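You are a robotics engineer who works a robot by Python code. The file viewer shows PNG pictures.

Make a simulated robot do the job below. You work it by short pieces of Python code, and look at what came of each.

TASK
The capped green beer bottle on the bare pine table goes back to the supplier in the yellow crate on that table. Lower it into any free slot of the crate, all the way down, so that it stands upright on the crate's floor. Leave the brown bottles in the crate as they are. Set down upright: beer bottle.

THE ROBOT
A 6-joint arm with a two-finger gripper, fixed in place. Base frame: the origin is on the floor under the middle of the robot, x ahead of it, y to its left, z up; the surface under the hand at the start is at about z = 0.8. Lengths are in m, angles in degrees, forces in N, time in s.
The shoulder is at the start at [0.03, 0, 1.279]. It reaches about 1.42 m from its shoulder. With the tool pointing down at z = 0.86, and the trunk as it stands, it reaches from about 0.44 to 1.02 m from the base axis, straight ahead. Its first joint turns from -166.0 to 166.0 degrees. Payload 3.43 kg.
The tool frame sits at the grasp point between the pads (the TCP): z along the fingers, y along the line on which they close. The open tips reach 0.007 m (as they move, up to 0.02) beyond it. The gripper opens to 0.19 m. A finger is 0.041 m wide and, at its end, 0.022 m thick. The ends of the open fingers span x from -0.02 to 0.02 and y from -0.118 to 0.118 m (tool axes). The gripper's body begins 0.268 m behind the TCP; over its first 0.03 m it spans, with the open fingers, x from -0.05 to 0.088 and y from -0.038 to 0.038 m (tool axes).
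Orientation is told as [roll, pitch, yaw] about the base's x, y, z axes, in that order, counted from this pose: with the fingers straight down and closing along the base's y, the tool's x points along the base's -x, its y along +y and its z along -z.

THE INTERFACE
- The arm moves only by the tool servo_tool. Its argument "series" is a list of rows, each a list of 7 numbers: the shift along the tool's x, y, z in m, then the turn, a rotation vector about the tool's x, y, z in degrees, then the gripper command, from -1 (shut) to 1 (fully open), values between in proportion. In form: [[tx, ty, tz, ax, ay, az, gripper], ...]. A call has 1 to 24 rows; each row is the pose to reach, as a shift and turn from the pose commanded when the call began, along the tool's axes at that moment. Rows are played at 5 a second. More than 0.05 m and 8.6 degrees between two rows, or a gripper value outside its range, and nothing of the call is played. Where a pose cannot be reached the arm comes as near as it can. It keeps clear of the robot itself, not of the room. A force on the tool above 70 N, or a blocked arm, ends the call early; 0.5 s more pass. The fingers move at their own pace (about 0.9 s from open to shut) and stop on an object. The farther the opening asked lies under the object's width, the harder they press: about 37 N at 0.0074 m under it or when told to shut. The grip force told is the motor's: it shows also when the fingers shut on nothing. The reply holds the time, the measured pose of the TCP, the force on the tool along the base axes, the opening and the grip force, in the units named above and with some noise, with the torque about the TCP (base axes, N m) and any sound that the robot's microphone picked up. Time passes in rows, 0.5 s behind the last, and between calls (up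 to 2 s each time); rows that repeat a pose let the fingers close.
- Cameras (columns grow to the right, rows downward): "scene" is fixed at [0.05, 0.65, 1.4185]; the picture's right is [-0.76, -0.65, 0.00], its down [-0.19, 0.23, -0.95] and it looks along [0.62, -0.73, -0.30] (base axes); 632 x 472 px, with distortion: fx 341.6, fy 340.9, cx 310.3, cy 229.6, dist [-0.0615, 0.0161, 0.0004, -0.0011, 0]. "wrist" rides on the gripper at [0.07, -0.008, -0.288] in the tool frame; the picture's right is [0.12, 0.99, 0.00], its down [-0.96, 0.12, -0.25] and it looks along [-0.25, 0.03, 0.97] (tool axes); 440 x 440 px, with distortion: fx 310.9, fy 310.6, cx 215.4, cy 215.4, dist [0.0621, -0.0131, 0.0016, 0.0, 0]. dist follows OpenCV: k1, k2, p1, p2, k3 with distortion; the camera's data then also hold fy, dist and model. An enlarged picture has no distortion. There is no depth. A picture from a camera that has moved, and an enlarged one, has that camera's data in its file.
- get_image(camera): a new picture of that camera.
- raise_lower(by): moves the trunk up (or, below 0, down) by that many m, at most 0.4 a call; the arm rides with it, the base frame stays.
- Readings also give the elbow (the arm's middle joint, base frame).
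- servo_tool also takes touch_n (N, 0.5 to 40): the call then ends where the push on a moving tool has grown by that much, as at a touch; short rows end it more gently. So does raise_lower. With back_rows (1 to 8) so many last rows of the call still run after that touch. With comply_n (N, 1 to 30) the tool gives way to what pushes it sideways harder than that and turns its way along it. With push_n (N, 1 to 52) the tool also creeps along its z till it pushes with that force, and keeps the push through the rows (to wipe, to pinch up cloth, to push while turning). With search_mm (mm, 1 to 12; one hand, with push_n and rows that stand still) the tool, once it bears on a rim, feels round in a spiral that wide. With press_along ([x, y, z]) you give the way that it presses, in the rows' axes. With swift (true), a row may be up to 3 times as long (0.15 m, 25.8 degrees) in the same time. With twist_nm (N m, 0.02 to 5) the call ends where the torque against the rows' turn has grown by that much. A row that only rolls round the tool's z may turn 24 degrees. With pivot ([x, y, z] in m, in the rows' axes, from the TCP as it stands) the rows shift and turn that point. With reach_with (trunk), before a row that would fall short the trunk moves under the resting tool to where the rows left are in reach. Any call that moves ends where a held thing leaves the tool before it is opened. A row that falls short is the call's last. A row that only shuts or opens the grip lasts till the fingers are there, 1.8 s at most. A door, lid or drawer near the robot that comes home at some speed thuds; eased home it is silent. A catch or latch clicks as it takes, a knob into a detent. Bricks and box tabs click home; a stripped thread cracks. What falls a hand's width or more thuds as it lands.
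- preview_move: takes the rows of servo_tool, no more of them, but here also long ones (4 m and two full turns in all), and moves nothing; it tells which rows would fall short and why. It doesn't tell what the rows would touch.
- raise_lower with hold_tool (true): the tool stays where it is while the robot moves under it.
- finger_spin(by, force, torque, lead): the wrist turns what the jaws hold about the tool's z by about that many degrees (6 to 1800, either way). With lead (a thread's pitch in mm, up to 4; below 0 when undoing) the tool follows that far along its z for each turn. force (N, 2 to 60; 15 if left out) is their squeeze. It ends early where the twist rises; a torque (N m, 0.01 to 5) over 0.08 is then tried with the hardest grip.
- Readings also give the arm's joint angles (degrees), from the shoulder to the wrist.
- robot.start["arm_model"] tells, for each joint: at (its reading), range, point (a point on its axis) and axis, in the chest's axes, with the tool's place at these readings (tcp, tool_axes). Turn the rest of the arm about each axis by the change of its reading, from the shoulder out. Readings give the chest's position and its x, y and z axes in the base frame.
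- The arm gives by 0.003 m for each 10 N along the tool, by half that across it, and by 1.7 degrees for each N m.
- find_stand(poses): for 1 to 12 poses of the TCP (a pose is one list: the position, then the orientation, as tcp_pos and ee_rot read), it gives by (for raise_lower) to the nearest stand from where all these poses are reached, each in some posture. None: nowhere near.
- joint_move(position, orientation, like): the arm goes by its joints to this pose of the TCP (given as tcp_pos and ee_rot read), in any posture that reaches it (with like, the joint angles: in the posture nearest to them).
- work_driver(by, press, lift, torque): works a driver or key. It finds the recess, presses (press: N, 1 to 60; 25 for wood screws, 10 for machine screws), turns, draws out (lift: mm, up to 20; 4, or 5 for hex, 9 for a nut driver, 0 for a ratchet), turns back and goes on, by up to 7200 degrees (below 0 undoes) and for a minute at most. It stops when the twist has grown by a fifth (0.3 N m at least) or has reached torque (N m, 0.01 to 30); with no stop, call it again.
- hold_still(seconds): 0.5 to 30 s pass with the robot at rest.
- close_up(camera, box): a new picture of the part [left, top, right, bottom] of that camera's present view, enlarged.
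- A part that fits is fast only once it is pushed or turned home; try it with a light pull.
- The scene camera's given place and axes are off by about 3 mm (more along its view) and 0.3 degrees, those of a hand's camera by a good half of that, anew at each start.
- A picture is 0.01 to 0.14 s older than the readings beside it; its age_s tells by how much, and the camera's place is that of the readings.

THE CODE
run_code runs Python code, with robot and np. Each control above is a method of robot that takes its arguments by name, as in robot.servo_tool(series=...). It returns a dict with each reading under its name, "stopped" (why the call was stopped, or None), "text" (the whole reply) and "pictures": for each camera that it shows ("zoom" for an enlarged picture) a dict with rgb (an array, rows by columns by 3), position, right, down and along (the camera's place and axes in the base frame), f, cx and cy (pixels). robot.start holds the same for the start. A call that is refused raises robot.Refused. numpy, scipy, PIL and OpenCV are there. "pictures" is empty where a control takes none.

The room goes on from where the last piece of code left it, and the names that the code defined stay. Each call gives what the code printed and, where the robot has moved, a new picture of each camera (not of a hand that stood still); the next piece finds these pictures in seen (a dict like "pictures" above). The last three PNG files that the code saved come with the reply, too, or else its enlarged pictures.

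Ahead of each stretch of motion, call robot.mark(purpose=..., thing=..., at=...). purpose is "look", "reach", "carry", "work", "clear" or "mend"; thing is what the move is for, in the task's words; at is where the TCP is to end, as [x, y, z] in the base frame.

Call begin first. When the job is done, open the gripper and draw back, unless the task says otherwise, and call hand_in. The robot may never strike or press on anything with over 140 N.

Request:
begin()

```text
The code runs in /workdir/runs/start0.
time_s: 0.0
tcp_pos: [0.3874, -0.4492, 1.0536]
ee_rot: [0.0, 0.0, 0.0]
wrist_force: [-0.7, -0.2, -0.1]
moment: [0.05, 0.0, -0.03]
grip_width: 0.1901
finger_force: 0.0
joint angles: [51.5, 24.0, 0.0, 118.0, 0.0, 38.0, -51.5]
elbow: [0.1987, -0.213, 1.7814]
trunk travel left (down, up): [-0.256, 0.184]
chest position: [0.0004, 0.0003, 1.2776]
chest axes: [[1.0, -0.0002, -0.0005], [0.0002, 1.0, 0.0001], [0.0005, -0.0001, 1.0]]
at 0 s; pictures: scene, wrist
```

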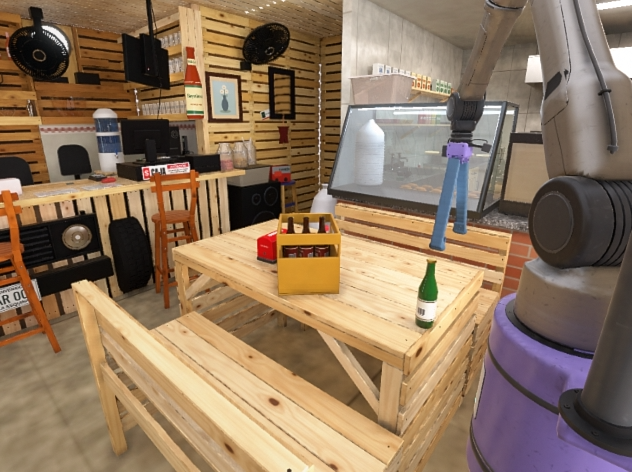

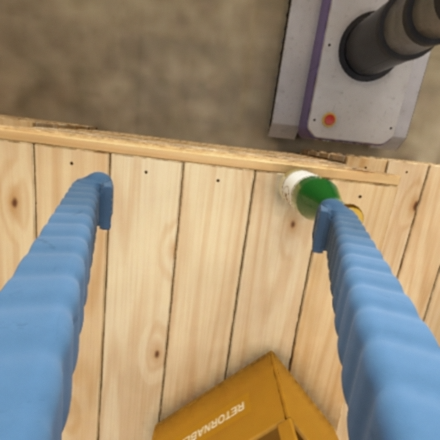

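```python
print(robot.start.keys())
for k,v in robot.start['pictures'].items():
    print(k,{a:b for a,b in v.items() if a!='rgb'})
print(robot.start['arm_model'])
z1=robot.close_up(camera='scene',box=[250,195,370,305])
z2=robot.close_up(camera='scene',box=[380,245,480,340])
print(z1['text'])
print({a:b for a,b in z1['pictures']['zoom'].items() if a!='rgb'}, z1['pictures']['zoom']['rgb'].shape)
z3=robot.close_up(camera='wrist',box=[270,140,380,250])
```

```text
dict_keys(['stopped', 'text', 'time_s', 'tcp_pos', 'ee_rot', 'wrist_force', 'moment', 'grip_width', 'finger_force', 'joint angles', 'elbow', 'trunk travel left (down, up)', 'chest position', 'chest axes', 'pictures', 'arm_model'])
scene {'position': array([0.05  , 0.65  , 1.4185]), 'right': array([-0.7599, -0.65  ,  0.    ]), 'down': array([-0.1939,  0.2267, -0.9545]), 'along': array([ 0.6205, -0.7253, -0.2983]), 'f': 341.6, 'cx': 310.3, 'cy': 229.6, 'fy': 340.9, 'dist': array([-0.0615,  0.0161,  0.0004, -0.0011,  0.    ]), 'model': 'radial', 'age_s': 0.038}
wrist {'position': array([ 0.3157, -0.4584,  1.3407]), 'right': array([-0.1192,  0.9929, -0.    ]), 'down': array([0.9622, 0.1156, 0.2463]), 'along': array([ 0.2446,  0.0294, -0.9692]), 'f': 310.9, 'cx': 215.4, 'cy': 215.4, 'fy': 310.6, 'dist': array([ 0.0621, -0.0131,  0.0016,  0.    ,  0.    ]), 'model': 'radial', 'age_s': 0.019}
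{'at': [51.51, 24.03, 0.0, 117.97, 0.0, 38.0, -51.5], 'range': [[-164.0, 164.0], [-84.0, 118.0], [0.0, 0.0], [2.0, 147.0], [-164.0, 164.0], [-115.0, 115.0], [-172.0, 172.0]], 'point': [[0.0295, 0.0001, -0.1765], [0.0294, 0.0001, 0.0015], [0.0726, -0.0544, 0.1577], [0.1992, -0.2137, 0.5039], [0.274, -0.3078, 0.4232], [0.3862, -0.4487, 0.1929], [0.3862, -0.4487, 0.1229]], 'axis': [[0.0005, -0.0001, -1.0], [0.7827, 0.6224, 0.0003], [0.0, 0.0, 0.0], [0.7827, 0.6224, 0.0003], [0.3836, -0.482, -0.7878], [0.7827, 0.6224, 0.0003], [0.0005, -0.0001, -1.0]], 'slides': [False, False, False, False, False, False, False], 'tcp': [0.3864, -0.4488, -0.2221], 'tool_axes': [[-1.0, 0.0, -0.0005], [0.0, 1.0, -0.0001], [0.0005, -0.0001, -1.0]]}
4.27 times; it has an f, cx and cy of its own
{'position': array([0.05  , 0.65  , 1.4185]), 'right': array([-0.7599, -0.65  ,  0.    ]), 'down': array([-0.1939,  0.2267, -0.9545]), 'along': array([ 0.6205, -0.7253, -0.2983]), 'f': 1457.0, 'cx': 316.9, 'cy': 148.3, 'age_s': 0.038} (472, 632, 3)
at 0 s; pictures: 002_zoom.png, 003_zoom.png, 004_zoom.png
```

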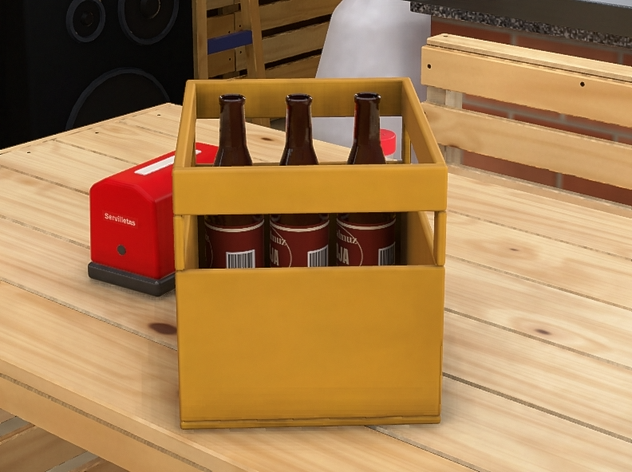

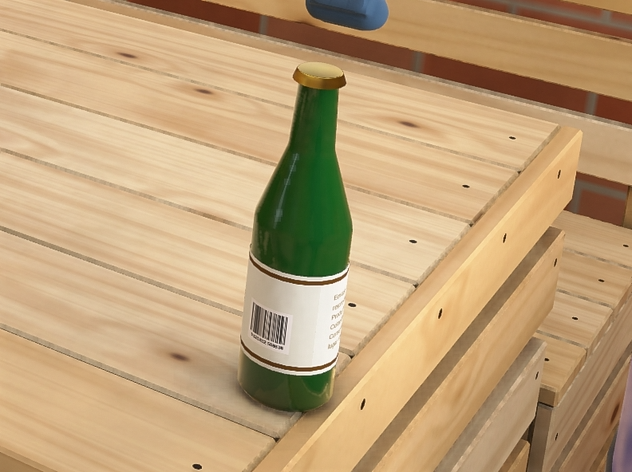

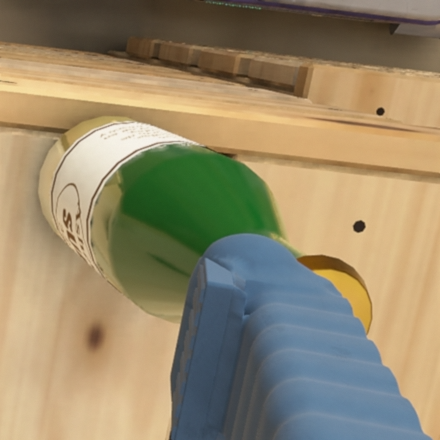

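```python
import cv2
from PIL import Image
from scipy.spatial.transform import Rotation as Rot
def ray(c,u,v):
    fx=c['f']; fy=c.get('fy',fx)
    if 'dist' in c and c['dist'] is not None:
        K=np.array([[fx,0,c['cx']],[0,fy,c['cy']],[0,0,1]])
        p=cv2.undistortPointsIter(np.array([[[u,v]]],float),K,np.array(c['dist']),None,None,(3,100,1e-9))[0,0]
    else: p=[(u-c['cx'])/fx,(v-c['cy'])/fy]
    d=np.array(c['right'])*p[0]+np.array(c['down'])*p[1]+np.array(c['along'])
    return np.array(c['position']),d/np.linalg.norm(d)
def proj(c,P):
    d=np.array(P,float)-c['position']
    q=np.array([d@c['right'],d@c['down'],d@c['along']])
    fx=c['f']; fy=c.get('fy',fx)
    K=np.array([[fx,0,c['cx']],[0,fy,c['cy']],[0,0,1]])
    D=np.array(c['dist']) if 'dist' in c else np.zeros(5)
    return cv2.projectPoints(q[None],np.zeros(3),np.zeros(3),K,D)[0][0,0]
def onz(c,u,v,z):
    o,d=ray(c,u,v); return o+d*(z-o[2])/d[2]
def tri(*rs):
    A=np.zeros((3,3));b=np.zeros(3)
    for o,d in rs:
        M=np.eye(3)-np.outer(d,d);A+=M;b+=M@o
    P=np.linalg.solve(A,b)
    return P,[np.linalg.norm(np.cross(P-o,d)) for o,d in rs]
np.set_printoptions(precision=4,suppress=True)
Z1=z1['pictures']['zoom'];Z2=z2['pictures']['zoom'];Z3=z3['pictures']['zoom']
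S0=robot.start['pictures']['scene'];W0=robot.start['pictures']['wrist']
print(tri(ray(Z2,320,71),ray(Z3,322,312)))
print('knot',tri(ray(Z2,179,356),ray(Z3,95,337)))
print('nail',tri(ray(Z2,197,466),ray(Z3,359,227)))
print('crate',tri(ray(Z1,447,166),ray(W0,291,418)))
print('crate b',tri(ray(Z1,440,422),ray(W0,272,351)))
z4=robot.close_up(camera='wrist',box=[140,240,340,440])
z5=robot.close_up(camera='scene',box=[405,250,455,290])
z6=robot.close_up(camera='wrist',box=[310,175,384,249])
Z4=z4['pictures']['zoom'];Z5=z5['pictures']['zoom'];Z6=z6['pictures']['zoom']
```

```text
(array([ 0.3845, -0.3089,  1.0269]), [np.float64(0.0033962070221958012), np.float64(0.003396207022195739)])
knot (array([ 0.4548, -0.3012,  0.8016]), [np.float64(0.003177410502684823), np.float64(0.0031774105026847253)])
nail (array([ 0.3913, -0.195 ,  0.8013]), [np.float64(0.0030761872485934485), np.float64(0.00307618724859327)])
crate (array([ 0.6966, -0.3063,  1.0151]), [np.float64(0.03556336248258353), np.float64(0.03556336248258331)])
crate b (array([ 0.7153, -0.2974,  0.8037]), [np.float64(0.002711503636014421), np.float64(0.0027115036360143207)])
at 0 s; pictures: 005_zoom.png, 006_zoom.png, 007_zoom.png
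```

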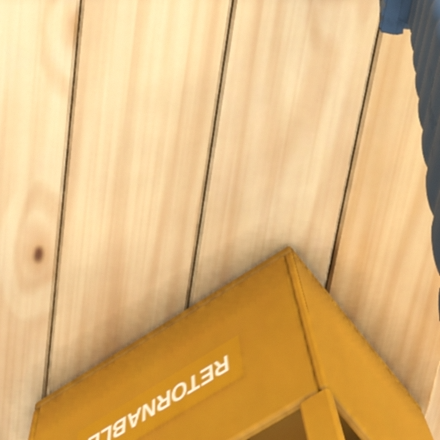

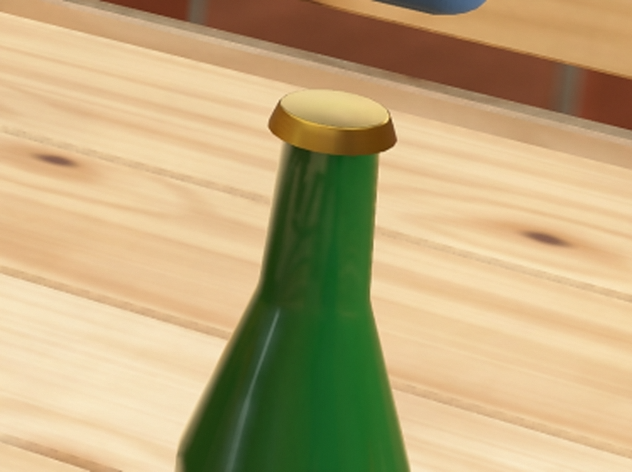

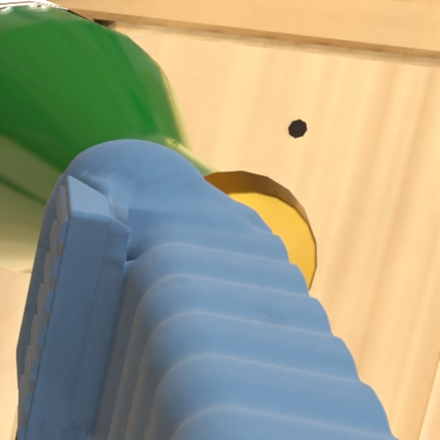

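```python
zt=0.801
A=onz(Z1,440,423,zt);B=onz(Z1,181,429,zt)
print(A,B,np.linalg.norm(A-B))
print('wrist corners',onz(Z4,289,246,zt),onz(Z4,36,402,zt))
def height_at(c,u,v,xy):
    o,d=ray(c,u,v); t=((np.array(xy[:2])-o[:2])@d[:2])/(d[:2]@d[:2]); return o+d*t
print(height_at(Z1,447,166,A),height_at(Z1,173,168,B))
print(height_at(Z1,446,210,A),height_at(Z1,444,267,A))
H=height_at(Z1,447,166,A)[2]
cs=[onz(Z1,u,v,H) for u,v in [(447,166),(173,168),(187,80),(410,78)]]
for i in range(4): print(cs[i],np.linalg.norm(cs[i]-cs[i-1]))
print('bottle')
xy=[0.3845,-0.309]
for nm,(a,b) in dict(cap=((293,77),(346,83)),neck=((299,88),(338,92)),neckb=((289,146),(336,150)),sh=((255,215),(353,226)),bot=((238,375),(334,388))).items():
    p=height_at(Z2,*a,xy);q=height_at(Z2,*b,xy);print(nm,(p+q)/2,np.linalg.norm(p-q))
print(height_at(Z5,334,109,xy),height_at(Z5,268,125,xy),height_at(Z5,397,138,xy))
z7=robot.close_up(camera='scene',box=[272,205,348,265]);Z7=z7['pictures']['zoom']
z8=robot.close_up(camera='scene',box=[410,130,500,260]);Z8=z8['pictures']['zoom']
z9=robot.close_up(camera='wrist',box=[60,160,140,240]);Z9=z9['pictures']['zoom']
```

```text
[ 0.7211 -0.3022  0.801 ] [ 0.8876 -0.1453  0.801 ] 0.22879378763544225
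wrist corners [ 0.7122 -0.2988  0.801 ] [ 0.9141 -0.5136  0.801 ]
[ 0.7212 -0.3021  1.0405] [ 0.8875 -0.1453  1.0424]
[ 0.721  -0.3022  1.0014] [ 0.7213 -0.302   0.9496]
[ 0.7212 -0.3021  1.0405] 0.2923641849323247
[ 0.8916 -0.1492  1.0405] 0.2289251946673693
[ 1.0895 -0.3607  1.0405] 0.28962490249590894
[ 0.9211 -0.5155  1.0405] 0.22879401253853993
bottle
cap [ 0.3872 -0.3078  1.0222] 0.030947233750987676
neck [ 0.3872 -0.3079  1.0155] 0.022798983347434857
neckb [ 0.3868 -0.308   0.9763] 0.02777352906642324
sh [ 0.3868 -0.3073  0.9262] 0.05885130289075044
bot [ 0.3865 -0.3074  0.8091] 0.05975551267399841
[ 0.3876 -0.3079  1.0287] [ 0.4021 -0.3025  1.022 ] [ 0.3726 -0.313   1.0231]
at 0 s; pictures: 008_zoom.png, 009_zoom.png, 010_zoom.png
```

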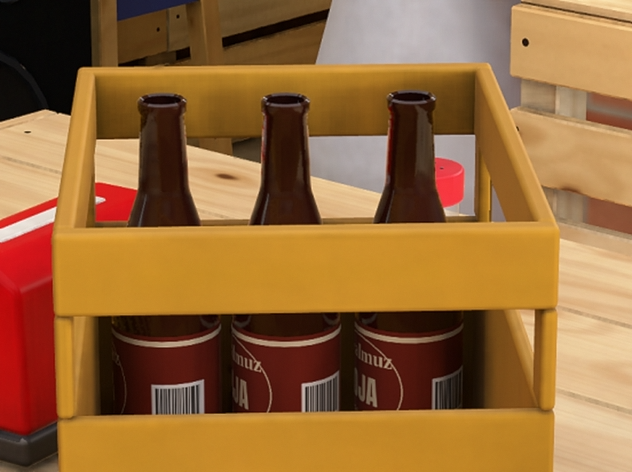

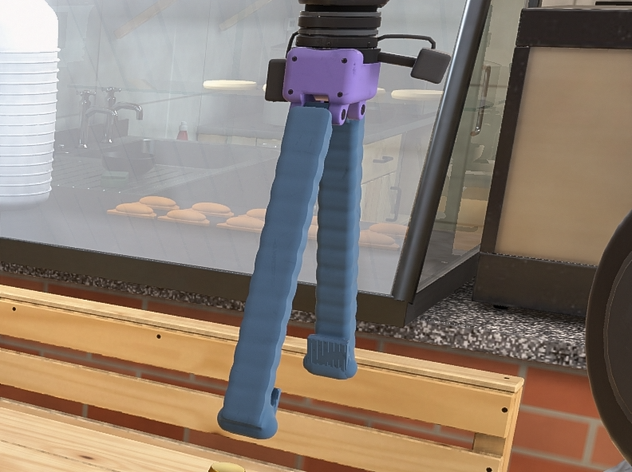

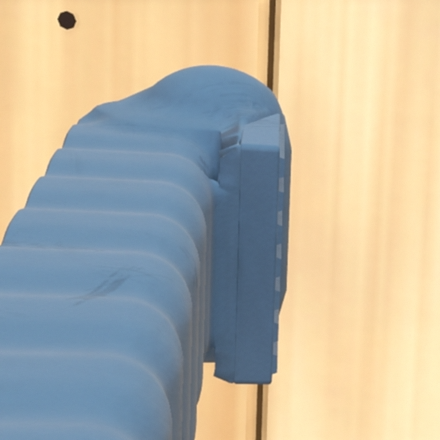

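```python
print(Z7['f'],Z8['f'],Z9['f'],Z6['f'])
u=(cs[1]-cs[0]+cs[2]-cs[3]);u/=np.linalg.norm(u);v=(cs[3]-cs[0]+cs[2]-cs[1]);v/=np.linalg.norm(v)
print(u,v)
for h in (1.02,1.03,1.035,1.04):
    ps=[onz(Z7,a,b,h) for a,b in [(162,99),(285,98),(411,96)]]
    print(h,[(round((p-cs[0])@u,3),round((p-cs[0])@v,3)) for p in ps])
# cap in wrist picture
from scipy.optimize import least_squares
for h in (1.020,1.022,1.024):
    P=np.array([onz(Z6,a,b,h)[:2] for a,b in [(218,172),(243,170),(268,177),(291,194),(308,218),(317,245),(316,272)]])
    r=least_squares(lambda x:np.linalg.norm(P-x[:2],axis=1)-x[2],[0.385,-0.309,0.015]);print(h,r.x)
print(robot.find_stand(poses=[[0.385,-0.309,0.998,0,0,0],[0.385,-0.309,1.28,0,0,0],[0.88,-0.305,1.28,0,0,-48],[0.88,-0.305,1.0,0,0,-48]])['text'])
z10=robot.close_up(camera='scene',box=[420,210,480,255]);Z10=z10['pictures']['zoom']
```

```text
2683.3 1209.7 1715.3 1858.5
[0.7404 0.6721 0.    ] [ 0.6835 -0.7299  0.    ]
1.02 [(np.float64(0.188), np.float64(0.302)), (np.float64(0.119), np.float64(0.301)), (np.float64(0.048), np.float64(0.302))]
1.03 [(np.float64(0.187), np.float64(0.265)), (np.float64(0.119), np.float64(0.264)), (np.float64(0.05), np.float64(0.265))]
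1.035 [(np.float64(0.186), np.float64(0.247)), (np.float64(0.12), np.float64(0.246)), (np.float64(0.051), np.float64(0.247))]
1.04 [(np.float64(0.186), np.float64(0.229)), (np.float64(0.12), np.float64(0.228)), (np.float64(0.053), np.float64(0.229))]
1.02 [ 0.3846 -0.3104  0.0173]
1.022 [ 0.3842 -0.3114  0.0172]
1.024 [ 0.3838 -0.3123  0.0171]
by: None
at 0 s; pictures: scene, wrist, 012_zoom.png
```

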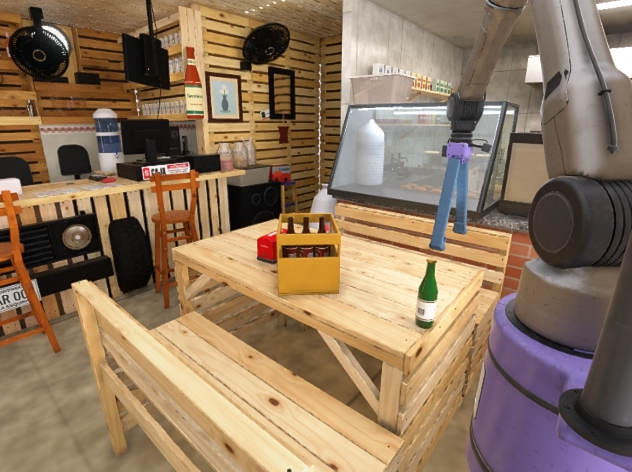

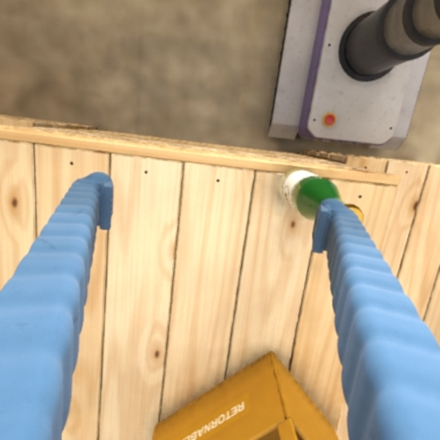

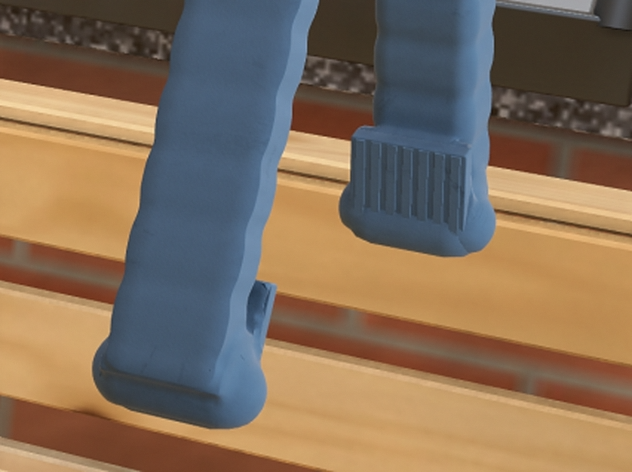

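```python
C0=np.array([0.716,-0.300,0]) # crate corner, near
def slot(i,j): return C0+u*(0.1145+(i-1)*0.070)+v*(0.146+(j-1.5)*0.070)
for nm,p in [('grasp',[0.385,-0.309,0.998,0,0,0]),('lift',[0.385,-0.309,1.28,0,0,0])]:
    print(nm,robot.find_stand(poses=[p])['text'])
for i in range(3):
  for j in range(3):
    s=slot(i,j)
    print(i,j,s,np.hypot(*s[:2]),[robot.find_stand(poses=[[s[0],s[1],z,0,0,-48]])['text'] for z in (1.28,1.26,1.0)])
# pad extents
for a,b in [(352,138),(468,155),(356,212),(460,232),(420,252)]:
    o,d=ray(Z10,a,b);print(o+d*((-0.449-0.095)-o[1])/d[1])
```

```text
grasp by: 0.0
lift by: 0.0
0 0 [ 0.777 -0.3    0.   ] 0.8328848815207773 ['by: 0.1', 'by: 0.1', 'by: 0.1']
0 1 [ 0.8248 -0.3511  0.    ] 0.8964406363570784 ['by: 0.1', 'by: 0.1', 'by: 0.1']
0 2 [ 0.8727 -0.4022  0.    ] 0.9608925034355758 ['by: None', 'by: None', 'by: 0.1']
1 0 [ 0.8288 -0.253   0.    ] 0.8665487178810009 ['by: 0.1', 'by: 0.1', 'by: 0.1']
1 1 [ 0.8766 -0.3041  0.    ] 0.9278829669423946 ['by: 0.1', 'by: 0.1', 'by: 0.1']
1 2 [ 0.9245 -0.3552  0.    ] 0.9903670633772285 ['by: None', 'by: None', 'by: None']
2 0 [ 0.8806 -0.2059  0.    ] 0.9043871599356845 ['by: 0.1', 'by: 0.1', 'by: 0.1']
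2 1 [ 0.9285 -0.257   0.    ] 0.963393889419773 ['by: None', 'by: None', 'by: 0.1']
2 2 [ 0.9763 -0.3081  0.    ] 1.0237868124205265 ['by: None', 'by: None', 'by: None']
[ 0.408  -0.544   1.0868]
[ 0.3703 -0.544   1.088 ]
[ 0.4035 -0.544   1.0612]
[ 0.3694 -0.544   1.0611]
[ 0.3811 -0.544   1.0516]
at 0 s; pictures: scene, wrist
```

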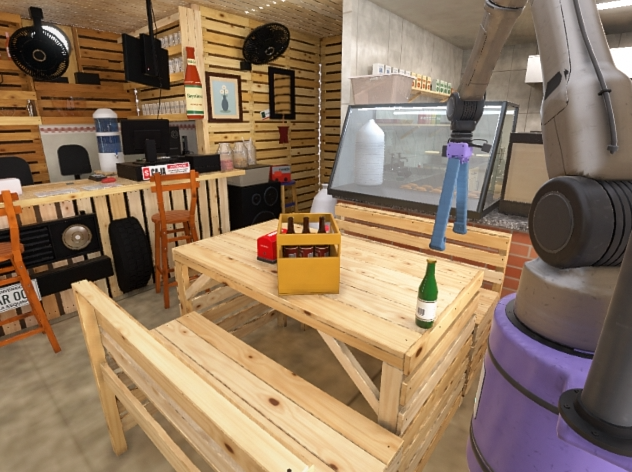

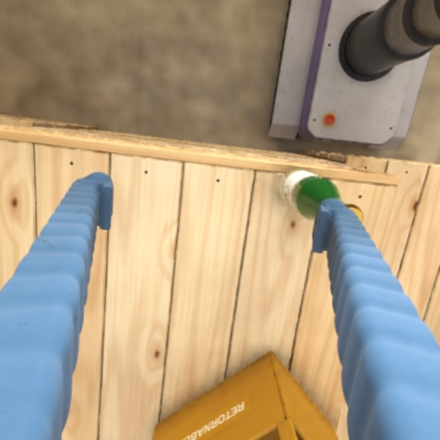

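```python
R0=np.diag([-1.,1,-1])
def Rof(rpy): return Rot.from_euler('xyz',rpy,degrees=True).as_matrix()@R0
cmd={'p':np.array(robot.start['tcp_pos'],float),'R':Rof([0,0,0])}
def gw(w): return float(np.clip(2*w/0.19-1,-1,1))
def rows_of(wps):
    out=[]
    for p,rpy,g in wps:
        t=cmd['R'].T@(np.array(p)-cmd['p'])
        a=Rot.from_matrix(cmd['R'].T@Rof(rpy)).as_rotvec(degrees=True)
        out.append([float(x) for x in (*t,*a,g)])
    return out
def play(wps,**k):
    r=robot.servo_tool(series=rows_of(wps),**k)
    if r['stopped']: cmd['p']=np.array(r['tcp_pos']);cmd['R']=Rof(r['ee_rot'])
    else: cmd['p']=np.array(wps[-1][0],float);cmd['R']=Rof(wps[-1][1])
    print(r['text']);return r
def ease(s): return s*s*(3-2*s)
p0=cmd['p'].copy();p1=np.array([0.385,-0.310,1.068])
wps=[]
N=7
for k in range(1,N+1):
    s=ease(k/N);p=p0+(p1-p0)*s;p[2]=p0[2]+(p1[2]-p0[2])*min(1,k/2)
    wps.append((p,[0,0,0],gw(0.19+(0.075-0.19)*k/N)))
robot.mark(purpose='reach',thing='green beer bottle',at=[0.385,-0.310,0.998])
r=play(wps)
za=robot.close_up(camera='wrist',box=[165,160,275,270]);ZA=za['pictures']['zoom']
zb=robot.close_up(camera='scene',box=[395,225,475,290]);ZB=zb['pictures']['zoom']
```

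```text
time_s: 2.5
tcp_pos: [0.3847, -0.3112, 1.0702]
ee_rot: [0.0, 0.1, -0.1]
wrist_force: [0.3, 0.5, -0.2]
moment: [0.05, -0.02, -0.02]
grip_width: 0.0748
finger_force: 0.0
joint angles: [41.2, 15.3, 0.0, 130.8, -0.1, 34.0, -41.0]
elbow: [0.1774, -0.1276, 1.8182]
joints allow a turn about the tool's z of: [210.0, -130.0]
trunk travel left (down, up): [-0.256, 0.184]
chest position: [0.0005, 0.0002, 1.2776]
chest axes: [[1.0, -0.0001, -0.0006], [0.0001, 1.0, 0.0002], [0.0006, -0.0002, 1.0]]
at 2 s; pictures: scene, wrist, 045_zoom.png, 046_zoom.png
```

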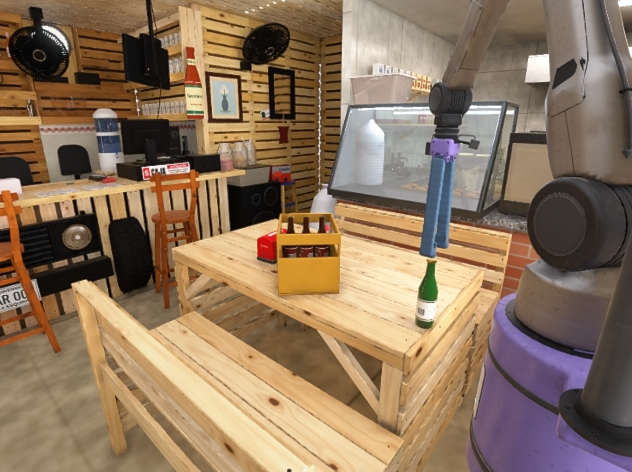

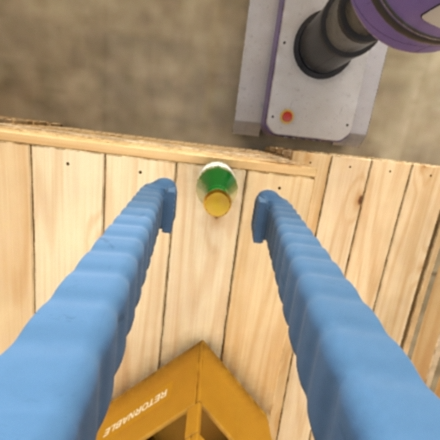

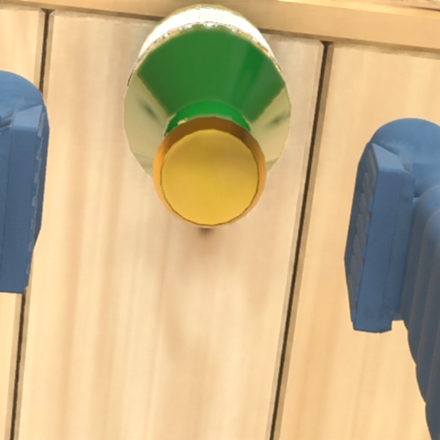

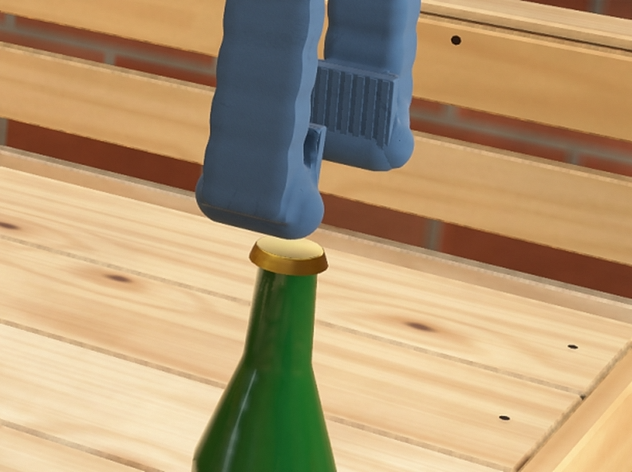

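```python
W1=seen['wrist']
print(onz(ZA,209.5,177,1.027),tri(ray(ZA,209.5,177),ray(ZB,290,248)))
# pads' top corners seen by wrist + scene
print('pad far top, -x / +x')
for a,b in [(393,78),(320,66),(386,142)]:
    o,d=ray(ZB,a,b);print(o+d*((-0.3112-0.0374)-o[1])/d[1])
for z in (1.085,1.09):
    print([onz(ZA,a,b,z) for a,b in [(378,168),(354,330),(36,135),(23,293)]])
print(proj(ZA,r['tcp_pos']),proj(ZB,r['tcp_pos']))
zc=robot.close_up(camera='wrist',box=[145,165,295,255]);ZC=zc['pictures']['zoom']
zd=robot.close_up(camera='wrist',box=[90,300,280,440]);ZD=zd['pictures']['zoom']
```

```text
[ 0.3849 -0.3091  1.027 ] (array([ 0.3861, -0.3087,  1.0279]), [np.float64(0.0014044532656286447), np.float64(0.0014044532656287275)])
pad far top, -x / +x
[ 0.3672 -0.3486  1.0975]
[ 0.3978 -0.3486  1.0962]
[ 0.3668 -0.3486  1.0692]
[array([ 0.366 , -0.2737,  1.085 ]), array([ 0.4045, -0.2734,  1.085 ]), array([ 0.3676, -0.3503,  1.085 ]), array([ 0.4046, -0.3501,  1.085 ])]
[array([ 0.3651, -0.2746,  1.09  ]), array([ 0.4028, -0.2742,  1.09  ]), array([ 0.3666, -0.3497,  1.09  ]), array([ 0.4029, -0.3496,  1.09  ])]
[201.7601 213.4067] [309.7953 153.4751]
at 2 s; pictures: 048_zoom.png, 049_zoom.png
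```

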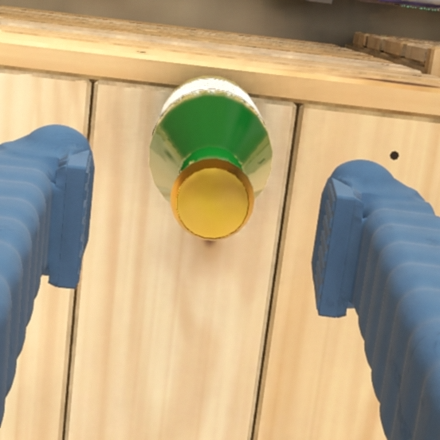

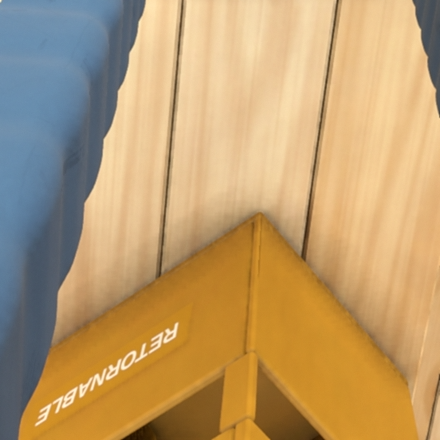

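```python
p0=cmd['p'].copy();p1=np.array([0.3855,-0.3082,0.993])
wps=[(p0+(p1-p0)*ease(k/5),[0,0,0],gw(0.075)) for k in range(1,6)]
wps+=[(p1,[0,0,0],-1)]
robot.mark(purpose='reach',thing='green beer bottle',at=[0.3855,-0.3085,0.994])
r=play(wps)
za=robot.close_up(camera='wrist',box=[165,160,275,270]);ZA2=za['pictures']['zoom']
zb=robot.close_up(camera='scene',box=[400,245,460,295]);ZB2=zb['pictures']['zoom']
```

```text
time_s: 4.7
tcp_pos: [0.385, -0.308, 0.994]
ee_rot: [0.0, 0.1, -0.1]
wrist_force: [1.4, 1.1, 2.2]
moment: [0.08, -0.06, 0.01]
grip_width: 0.0254
finger_force: 36.8
joint angles: [40.9, 22.6, 0.0, 134.4, -0.2, 23.0, -40.7]
elbow: [0.2273, -0.1724, 1.786]
joints allow a turn about the tool's z of: [210.0, -130.0]
trunk travel left (down, up): [-0.256, 0.184]
chest position: [0.0005, 0.0003, 1.2776]
chest axes: [[1.0, -0.0001, -0.0005], [0.0001, 1.0, 0.0001], [0.0005, -0.0001, 1.0]]
at 5 s; pictures: scene, wrist, 051_zoom.png, 052_zoom.png
```

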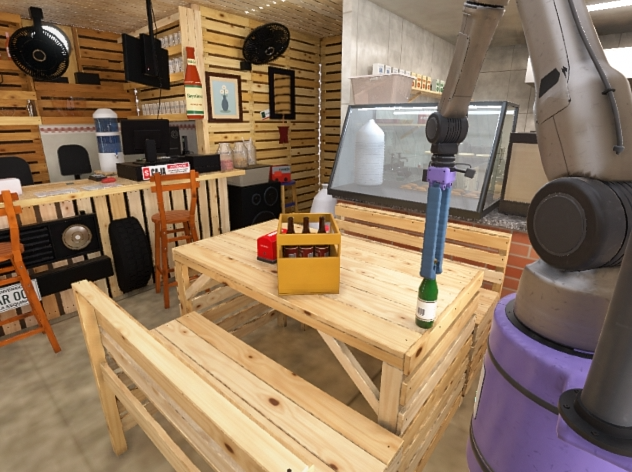

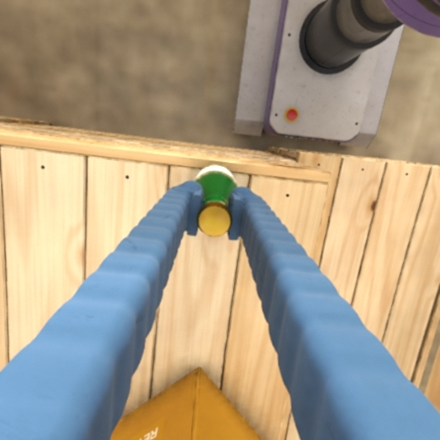

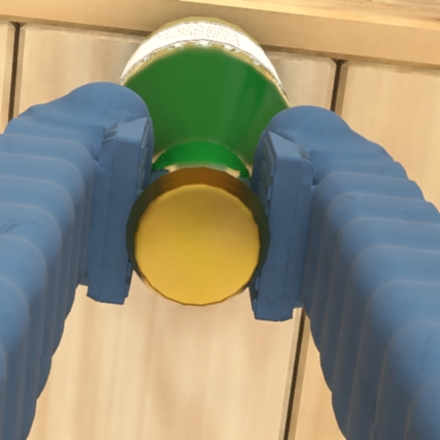

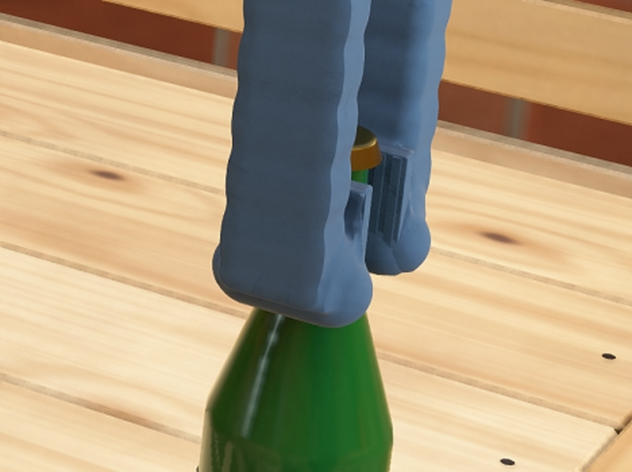

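```python
W2=seen['wrist']
ze=robot.close_up(camera='wrist',box=[110,330,270,440]);ZE=ze['pictures']['zoom']
print(onz(ZD,259,212,zt),onz(W2,199.5,366.5,zt))
s=slot(1,1)
robot.mark(purpose='carry',thing='green beer bottle',at=[float(s[0]),float(s[1]),1.0])
r=robot.raise_lower(by=0.16);print(r['text'])
cmd['p']=cmd['p']+[0,0,0.16]
for j in (0,1):
    s=slot(1,j)
    print(robot.preview_move(series=rows_of([([0.55,-0.3,1.27],[0,0,-15],-1),([s[0],s[1],1.27],[0,0,-47.5],-1),([s[0],s[1],0.995],[0,0,-47.5],-1)]))['text'])
```

```text
[ 0.717  -0.2989  0.801 ] [ 0.7149 -0.2973  0.801 ]
time_s: 7.2
tcp_pos: [0.3854, -0.3071, 1.1529]
ee_rot: [0.1, 0.3, -0.1]
wrist_force: [0.0, -1.4, -6.5]
moment: [-0.03, 0.05, 0.01]
grip_width: 0.0254
finger_force: 36.8
joint angles: [40.8, 22.7, 0.0, 134.2, -0.3, 23.3, -40.5]
elbow: [0.2311, -0.1679, 1.9487]
trunk travel left (down, up): [-0.416, 0.024]
chest position: [0.0001, -0.0, 1.4375]
chest axes: [[1.0, 0.0, -0.0008], [0.0, 1.0, 0.0], [0.0008, 0.0, 1.0]]
every row is in reach
every row is in reach
at 7 s; pictures: scene, wrist, 054_zoom.png
```

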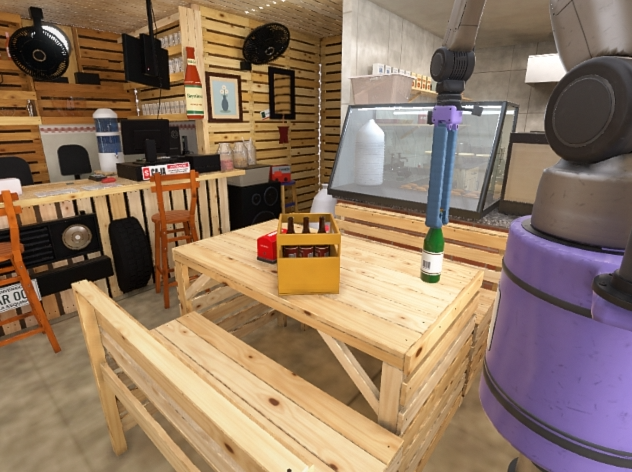

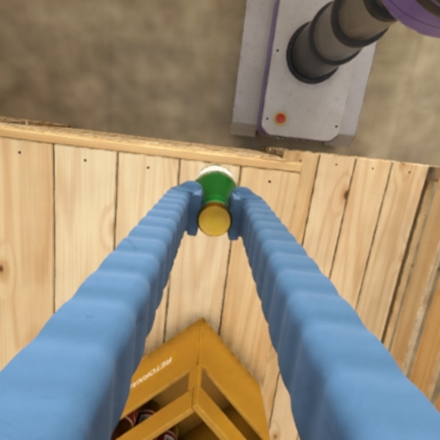

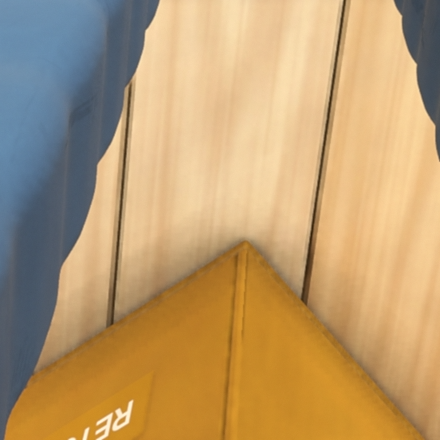

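```python
W3=seen['wrist']
p0=cmd['p'].copy();s=slot(1,0);p1=np.array([s[0],s[1],1.27]);YAW=-47.5
N=16;wps=[]
for k in range(1,N+1):
    e=ease(k/N);p=p0+(p1-p0)*e;p[2]=p0[2]+(p1[2]-p0[2])*ease(min(1,k/8))
    wps.append((p,[0,0,YAW*e],-1))
robot.mark(purpose='carry',thing='green beer bottle',at=[float(s[0]),float(s[1]),1.0])
r=play(wps)
za=robot.close_up(camera='wrist',box=[125,140,305,320]);ZF=za['pictures']['zoom']
zb=robot.close_up(camera='scene',box=[255,145,365,245]);ZG=zb['pictures']['zoom']
zc=robot.close_up(camera='wrist',box=[170,135,266,231]);ZH=zc['pictures']['zoom']
```

```text
time_s: 10.9
tcp_pos: [0.8293, -0.2521, 1.27]
ee_rot: [0.3, 0.0, -47.5]
wrist_force: [-0.4, -0.3, -5.8]
moment: [-0.01, -0.09, -0.01]
grip_width: 0.025
finger_force: 36.8
joint angles: [17.6, 43.6, 0.0, 70.4, 0.2, 66.0, 29.8]
elbow: [0.4351, -0.1313, 1.8183]
joints allow a turn about the tool's z of: [140.0, -200.0]
trunk travel left (down, up): [-0.416, 0.024]
chest position: [0.0002, -0.0002, 1.4377]
chest axes: [[1.0, 0.0, -0.0008], [0.0, 1.0, 0.0002], [0.0008, -0.0002, 1.0]]
at 11 s; pictures: scene, wrist, 060_zoom.png, 061_zoom.png, 062_zoom.png
```

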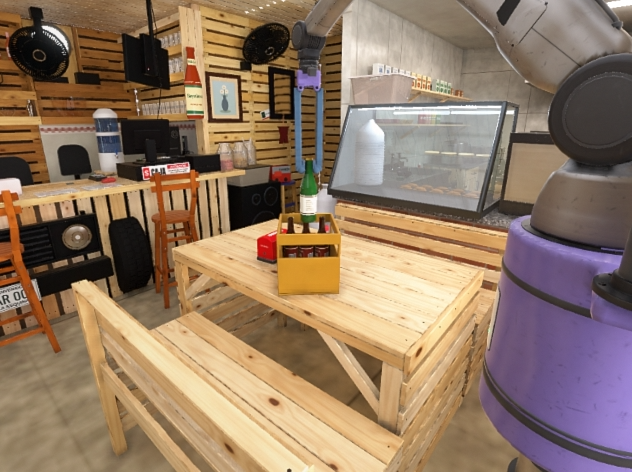

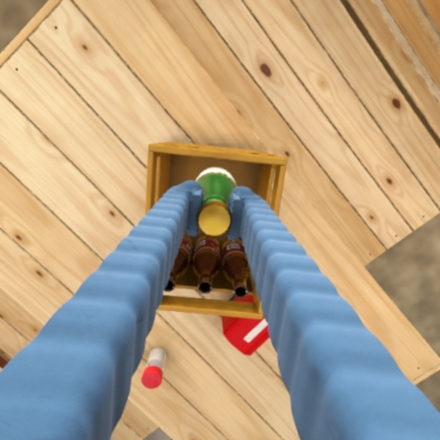

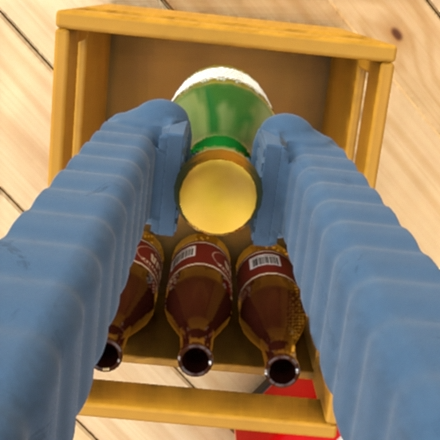

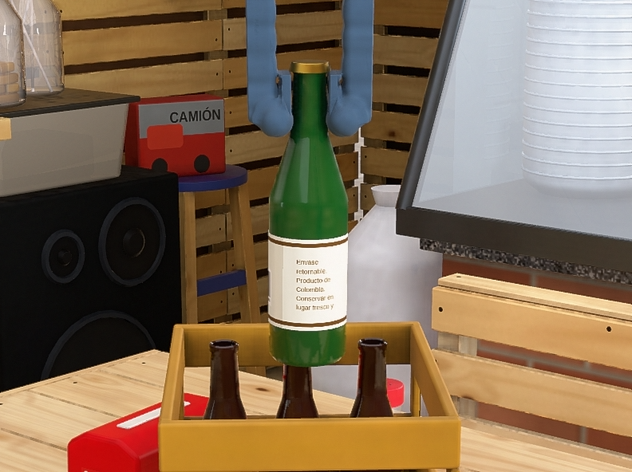

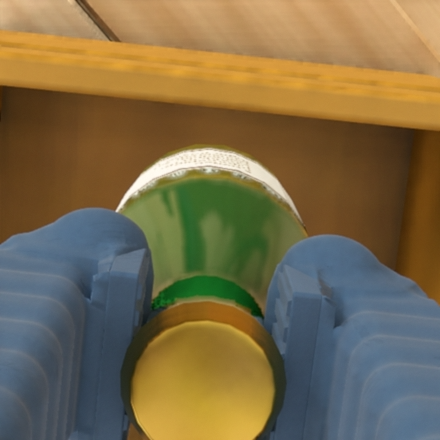

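```python
W4=seen['wrist']
print('rim',[onz(ZF,a,b,1.041) for a,b in [(57,12),(397,47),(338,436)]])
print(tri(ray(ZF,57,12),ray(Z1,447,166)),tri(ray(ZF,397,47),ray(Z1,173,168)),tri(ray(ZF,338,436),ray(Z1,187,80)))
for (a,b),(c,d) in zip([(283,371),(196,360),(106,355)],[(162,99),(285,98),(411,96)]):
    P,e=tri(ray(ZF,a,b),ray(Z7,c,d));print(P,e,(P-C0)@u,(P-C0)@v)
za=robot.close_up(camera='wrist',box=[172,205,252,285]);ZI=za['pictures']['zoom']
def gam(im,g=0.55): return (255*(im/255.)**g).astype(np.uint8)
Image.fromarray(gam(ZI['rgb'])).resize((880,880),Image.LANCZOS).save('a.png')
im=cv2.resize(gam(ZF['rgb'],0.7),None,fx=2,fy=2,interpolation=cv2.INTER_CUBIC)
Image.fromarray(im).save('b.png')
def L(im,c,P,Q,col,k=2):
    a=(proj(c,P)+.5)*k-.5;b=(proj(c,Q)+.5)*k-.5;cv2.line(im,tuple(int(x) for x in a),tuple(int(x) for x in b),col,1,cv2.LINE_AA)
def CP(a,b,z): p=C0+u*a+v*b;p[2]=z;return p
im=im.copy()
for z,col in [(0.807,(0,255,255))]:
    for a in (0.008,0.0795,0.1495,0.221): L(im,ZF,CP(a,0.008,z),CP(a,0.284,z),col)
    for b in (0.008,0.076,0.146,0.216,0.284): L(im,ZF,CP(0.008,b,z),CP(0.221,b,z),col)
for P,Q in [((0,0),(0.229,0)),((0.229,0),(0.229,0.292)),((0.229,0.292),(0,0.292)),((0,0.292),(0,0))]: L(im,ZF,CP(*P,1.041),CP(*Q,1.041),(255,0,255))
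Image.fromarray(im).save('c.png')
```

```text
rim [array([ 0.7153, -0.2983,  1.041 ]), array([ 0.8802, -0.1417,  1.041 ]), array([ 1.0842, -0.3545,  1.041 ])]
(array([ 0.7164, -0.2972,  1.0429]), [np.float64(0.001111710851006305), np.float64(0.001111710851006408)]) (array([ 0.8807, -0.1411,  1.0445]), [np.float64(0.0016246190289005316), np.float64(0.001624619028900346)]) (array([ 1.0829, -0.354 ,  1.043 ]), [np.float64(0.00011898720268798344), np.float64(0.00011898720268768969)])
[ 1.0168 -0.3522  1.0372] [np.float64(0.0007131884268085443), np.float64(0.000713188426808494)] 0.18769249129996038 0.2437063076746501
[ 0.967  -0.3955  1.0377] [np.float64(0.0007092124243904712), np.float64(0.00070921242439044)] 0.12167983345574371 0.24131460003941607
[ 0.9199 -0.4442  1.0371] [np.float64(0.0002936220598922262), np.float64(0.00029362205989255397)] 0.054068390051171734 0.24459137395598912
at 11 s; pictures: a.png, b.png, c.png
```

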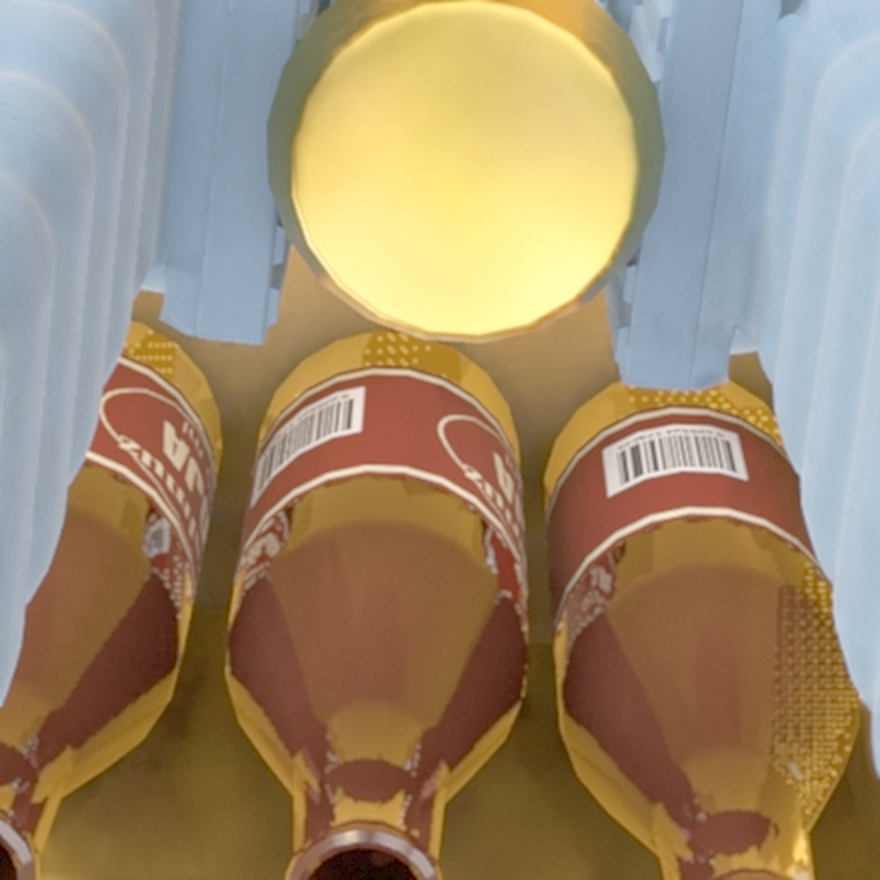

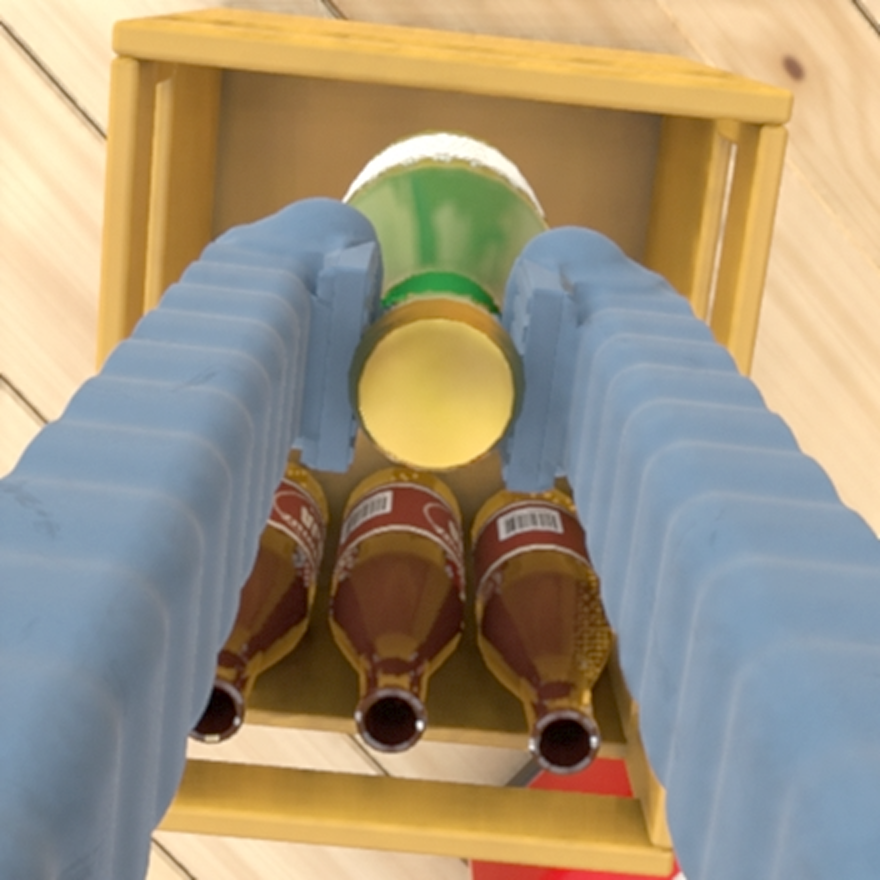

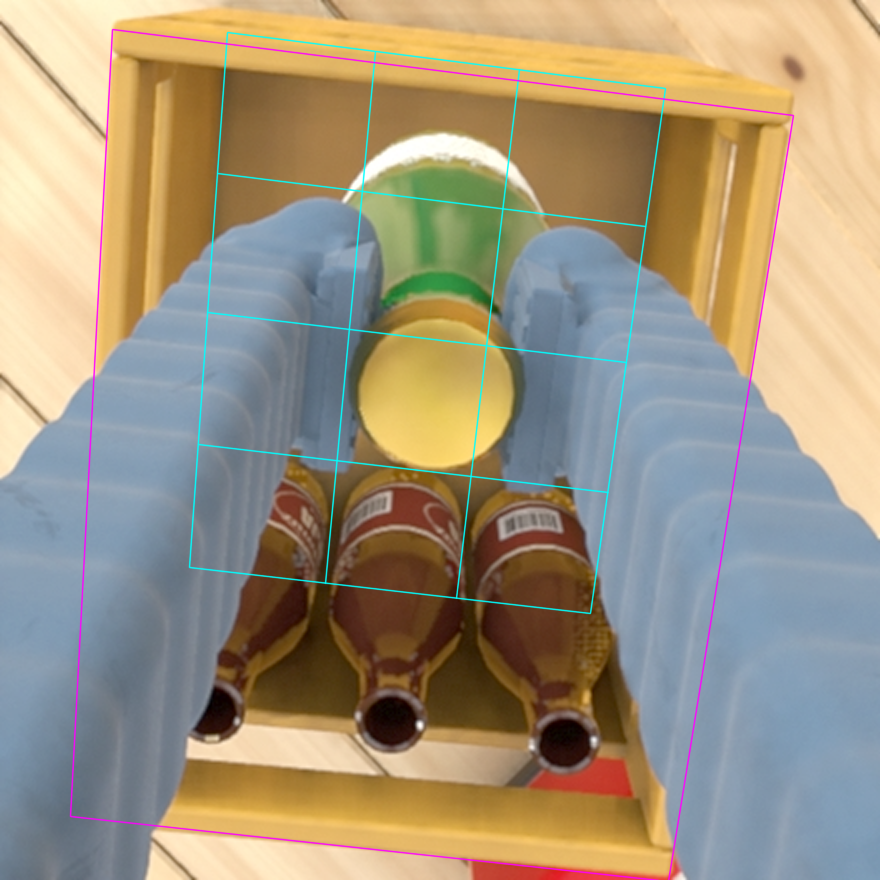

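```python
T=CP(0.116,0.110,1.002);print(T)
p0=cmd['p'].copy();p1=np.array([T[0],T[1],1.235])
wps=[]
for k in range(1,5):
    e=ease(k/4);p=p0+(p1-p0)*e;p[2]=p0[2]+(p1[2]-p0[2])*(k/4)**2
    wps.append((p,[0,0,YAW],-1))
robot.mark(purpose='carry',thing='green beer bottle',at=[float(x) for x in T])
r=play(wps)
za=robot.close_up(camera='wrist',box=[125,85,305,265]);ZJ=za['pictures']['zoom']
zb=robot.close_up(camera='scene',box=[255,160,365,270]);ZK=zb['pictures']['zoom']
print(proj(ZJ,[T[0],T[1],0.81]))
```

```text
[ 0.8771 -0.3023  1.002 ]
time_s: 12.9
tcp_pos: [0.8763, -0.3017, 1.2357]
ee_rot: [0.0, 0.1, -47.5]
wrist_force: [-0.5, 0.5, -4.6]
moment: [-0.01, 0.03, -0.02]
grip_width: 0.025
finger_force: 36.3
joint angles: [19.7, 51.9, 0.0, 57.7, 0.1, 70.4, 27.7]
elbow: [0.4791, -0.1627, 1.7553]
joints allow a turn about the tool's z of: [140.0, -200.0]
trunk travel left (down, up): [-0.416, 0.024]
chest position: [0.0014, -0.0003, 1.4385]
chest axes: [[1.0, 0.0, -0.0013], [0.0, 1.0, 0.0], [0.0013, 0.0, 1.0]]
[220.9058 204.9559]
at 13 s; pictures: scene, wrist, 066_zoom.png, 067_zoom.png
```

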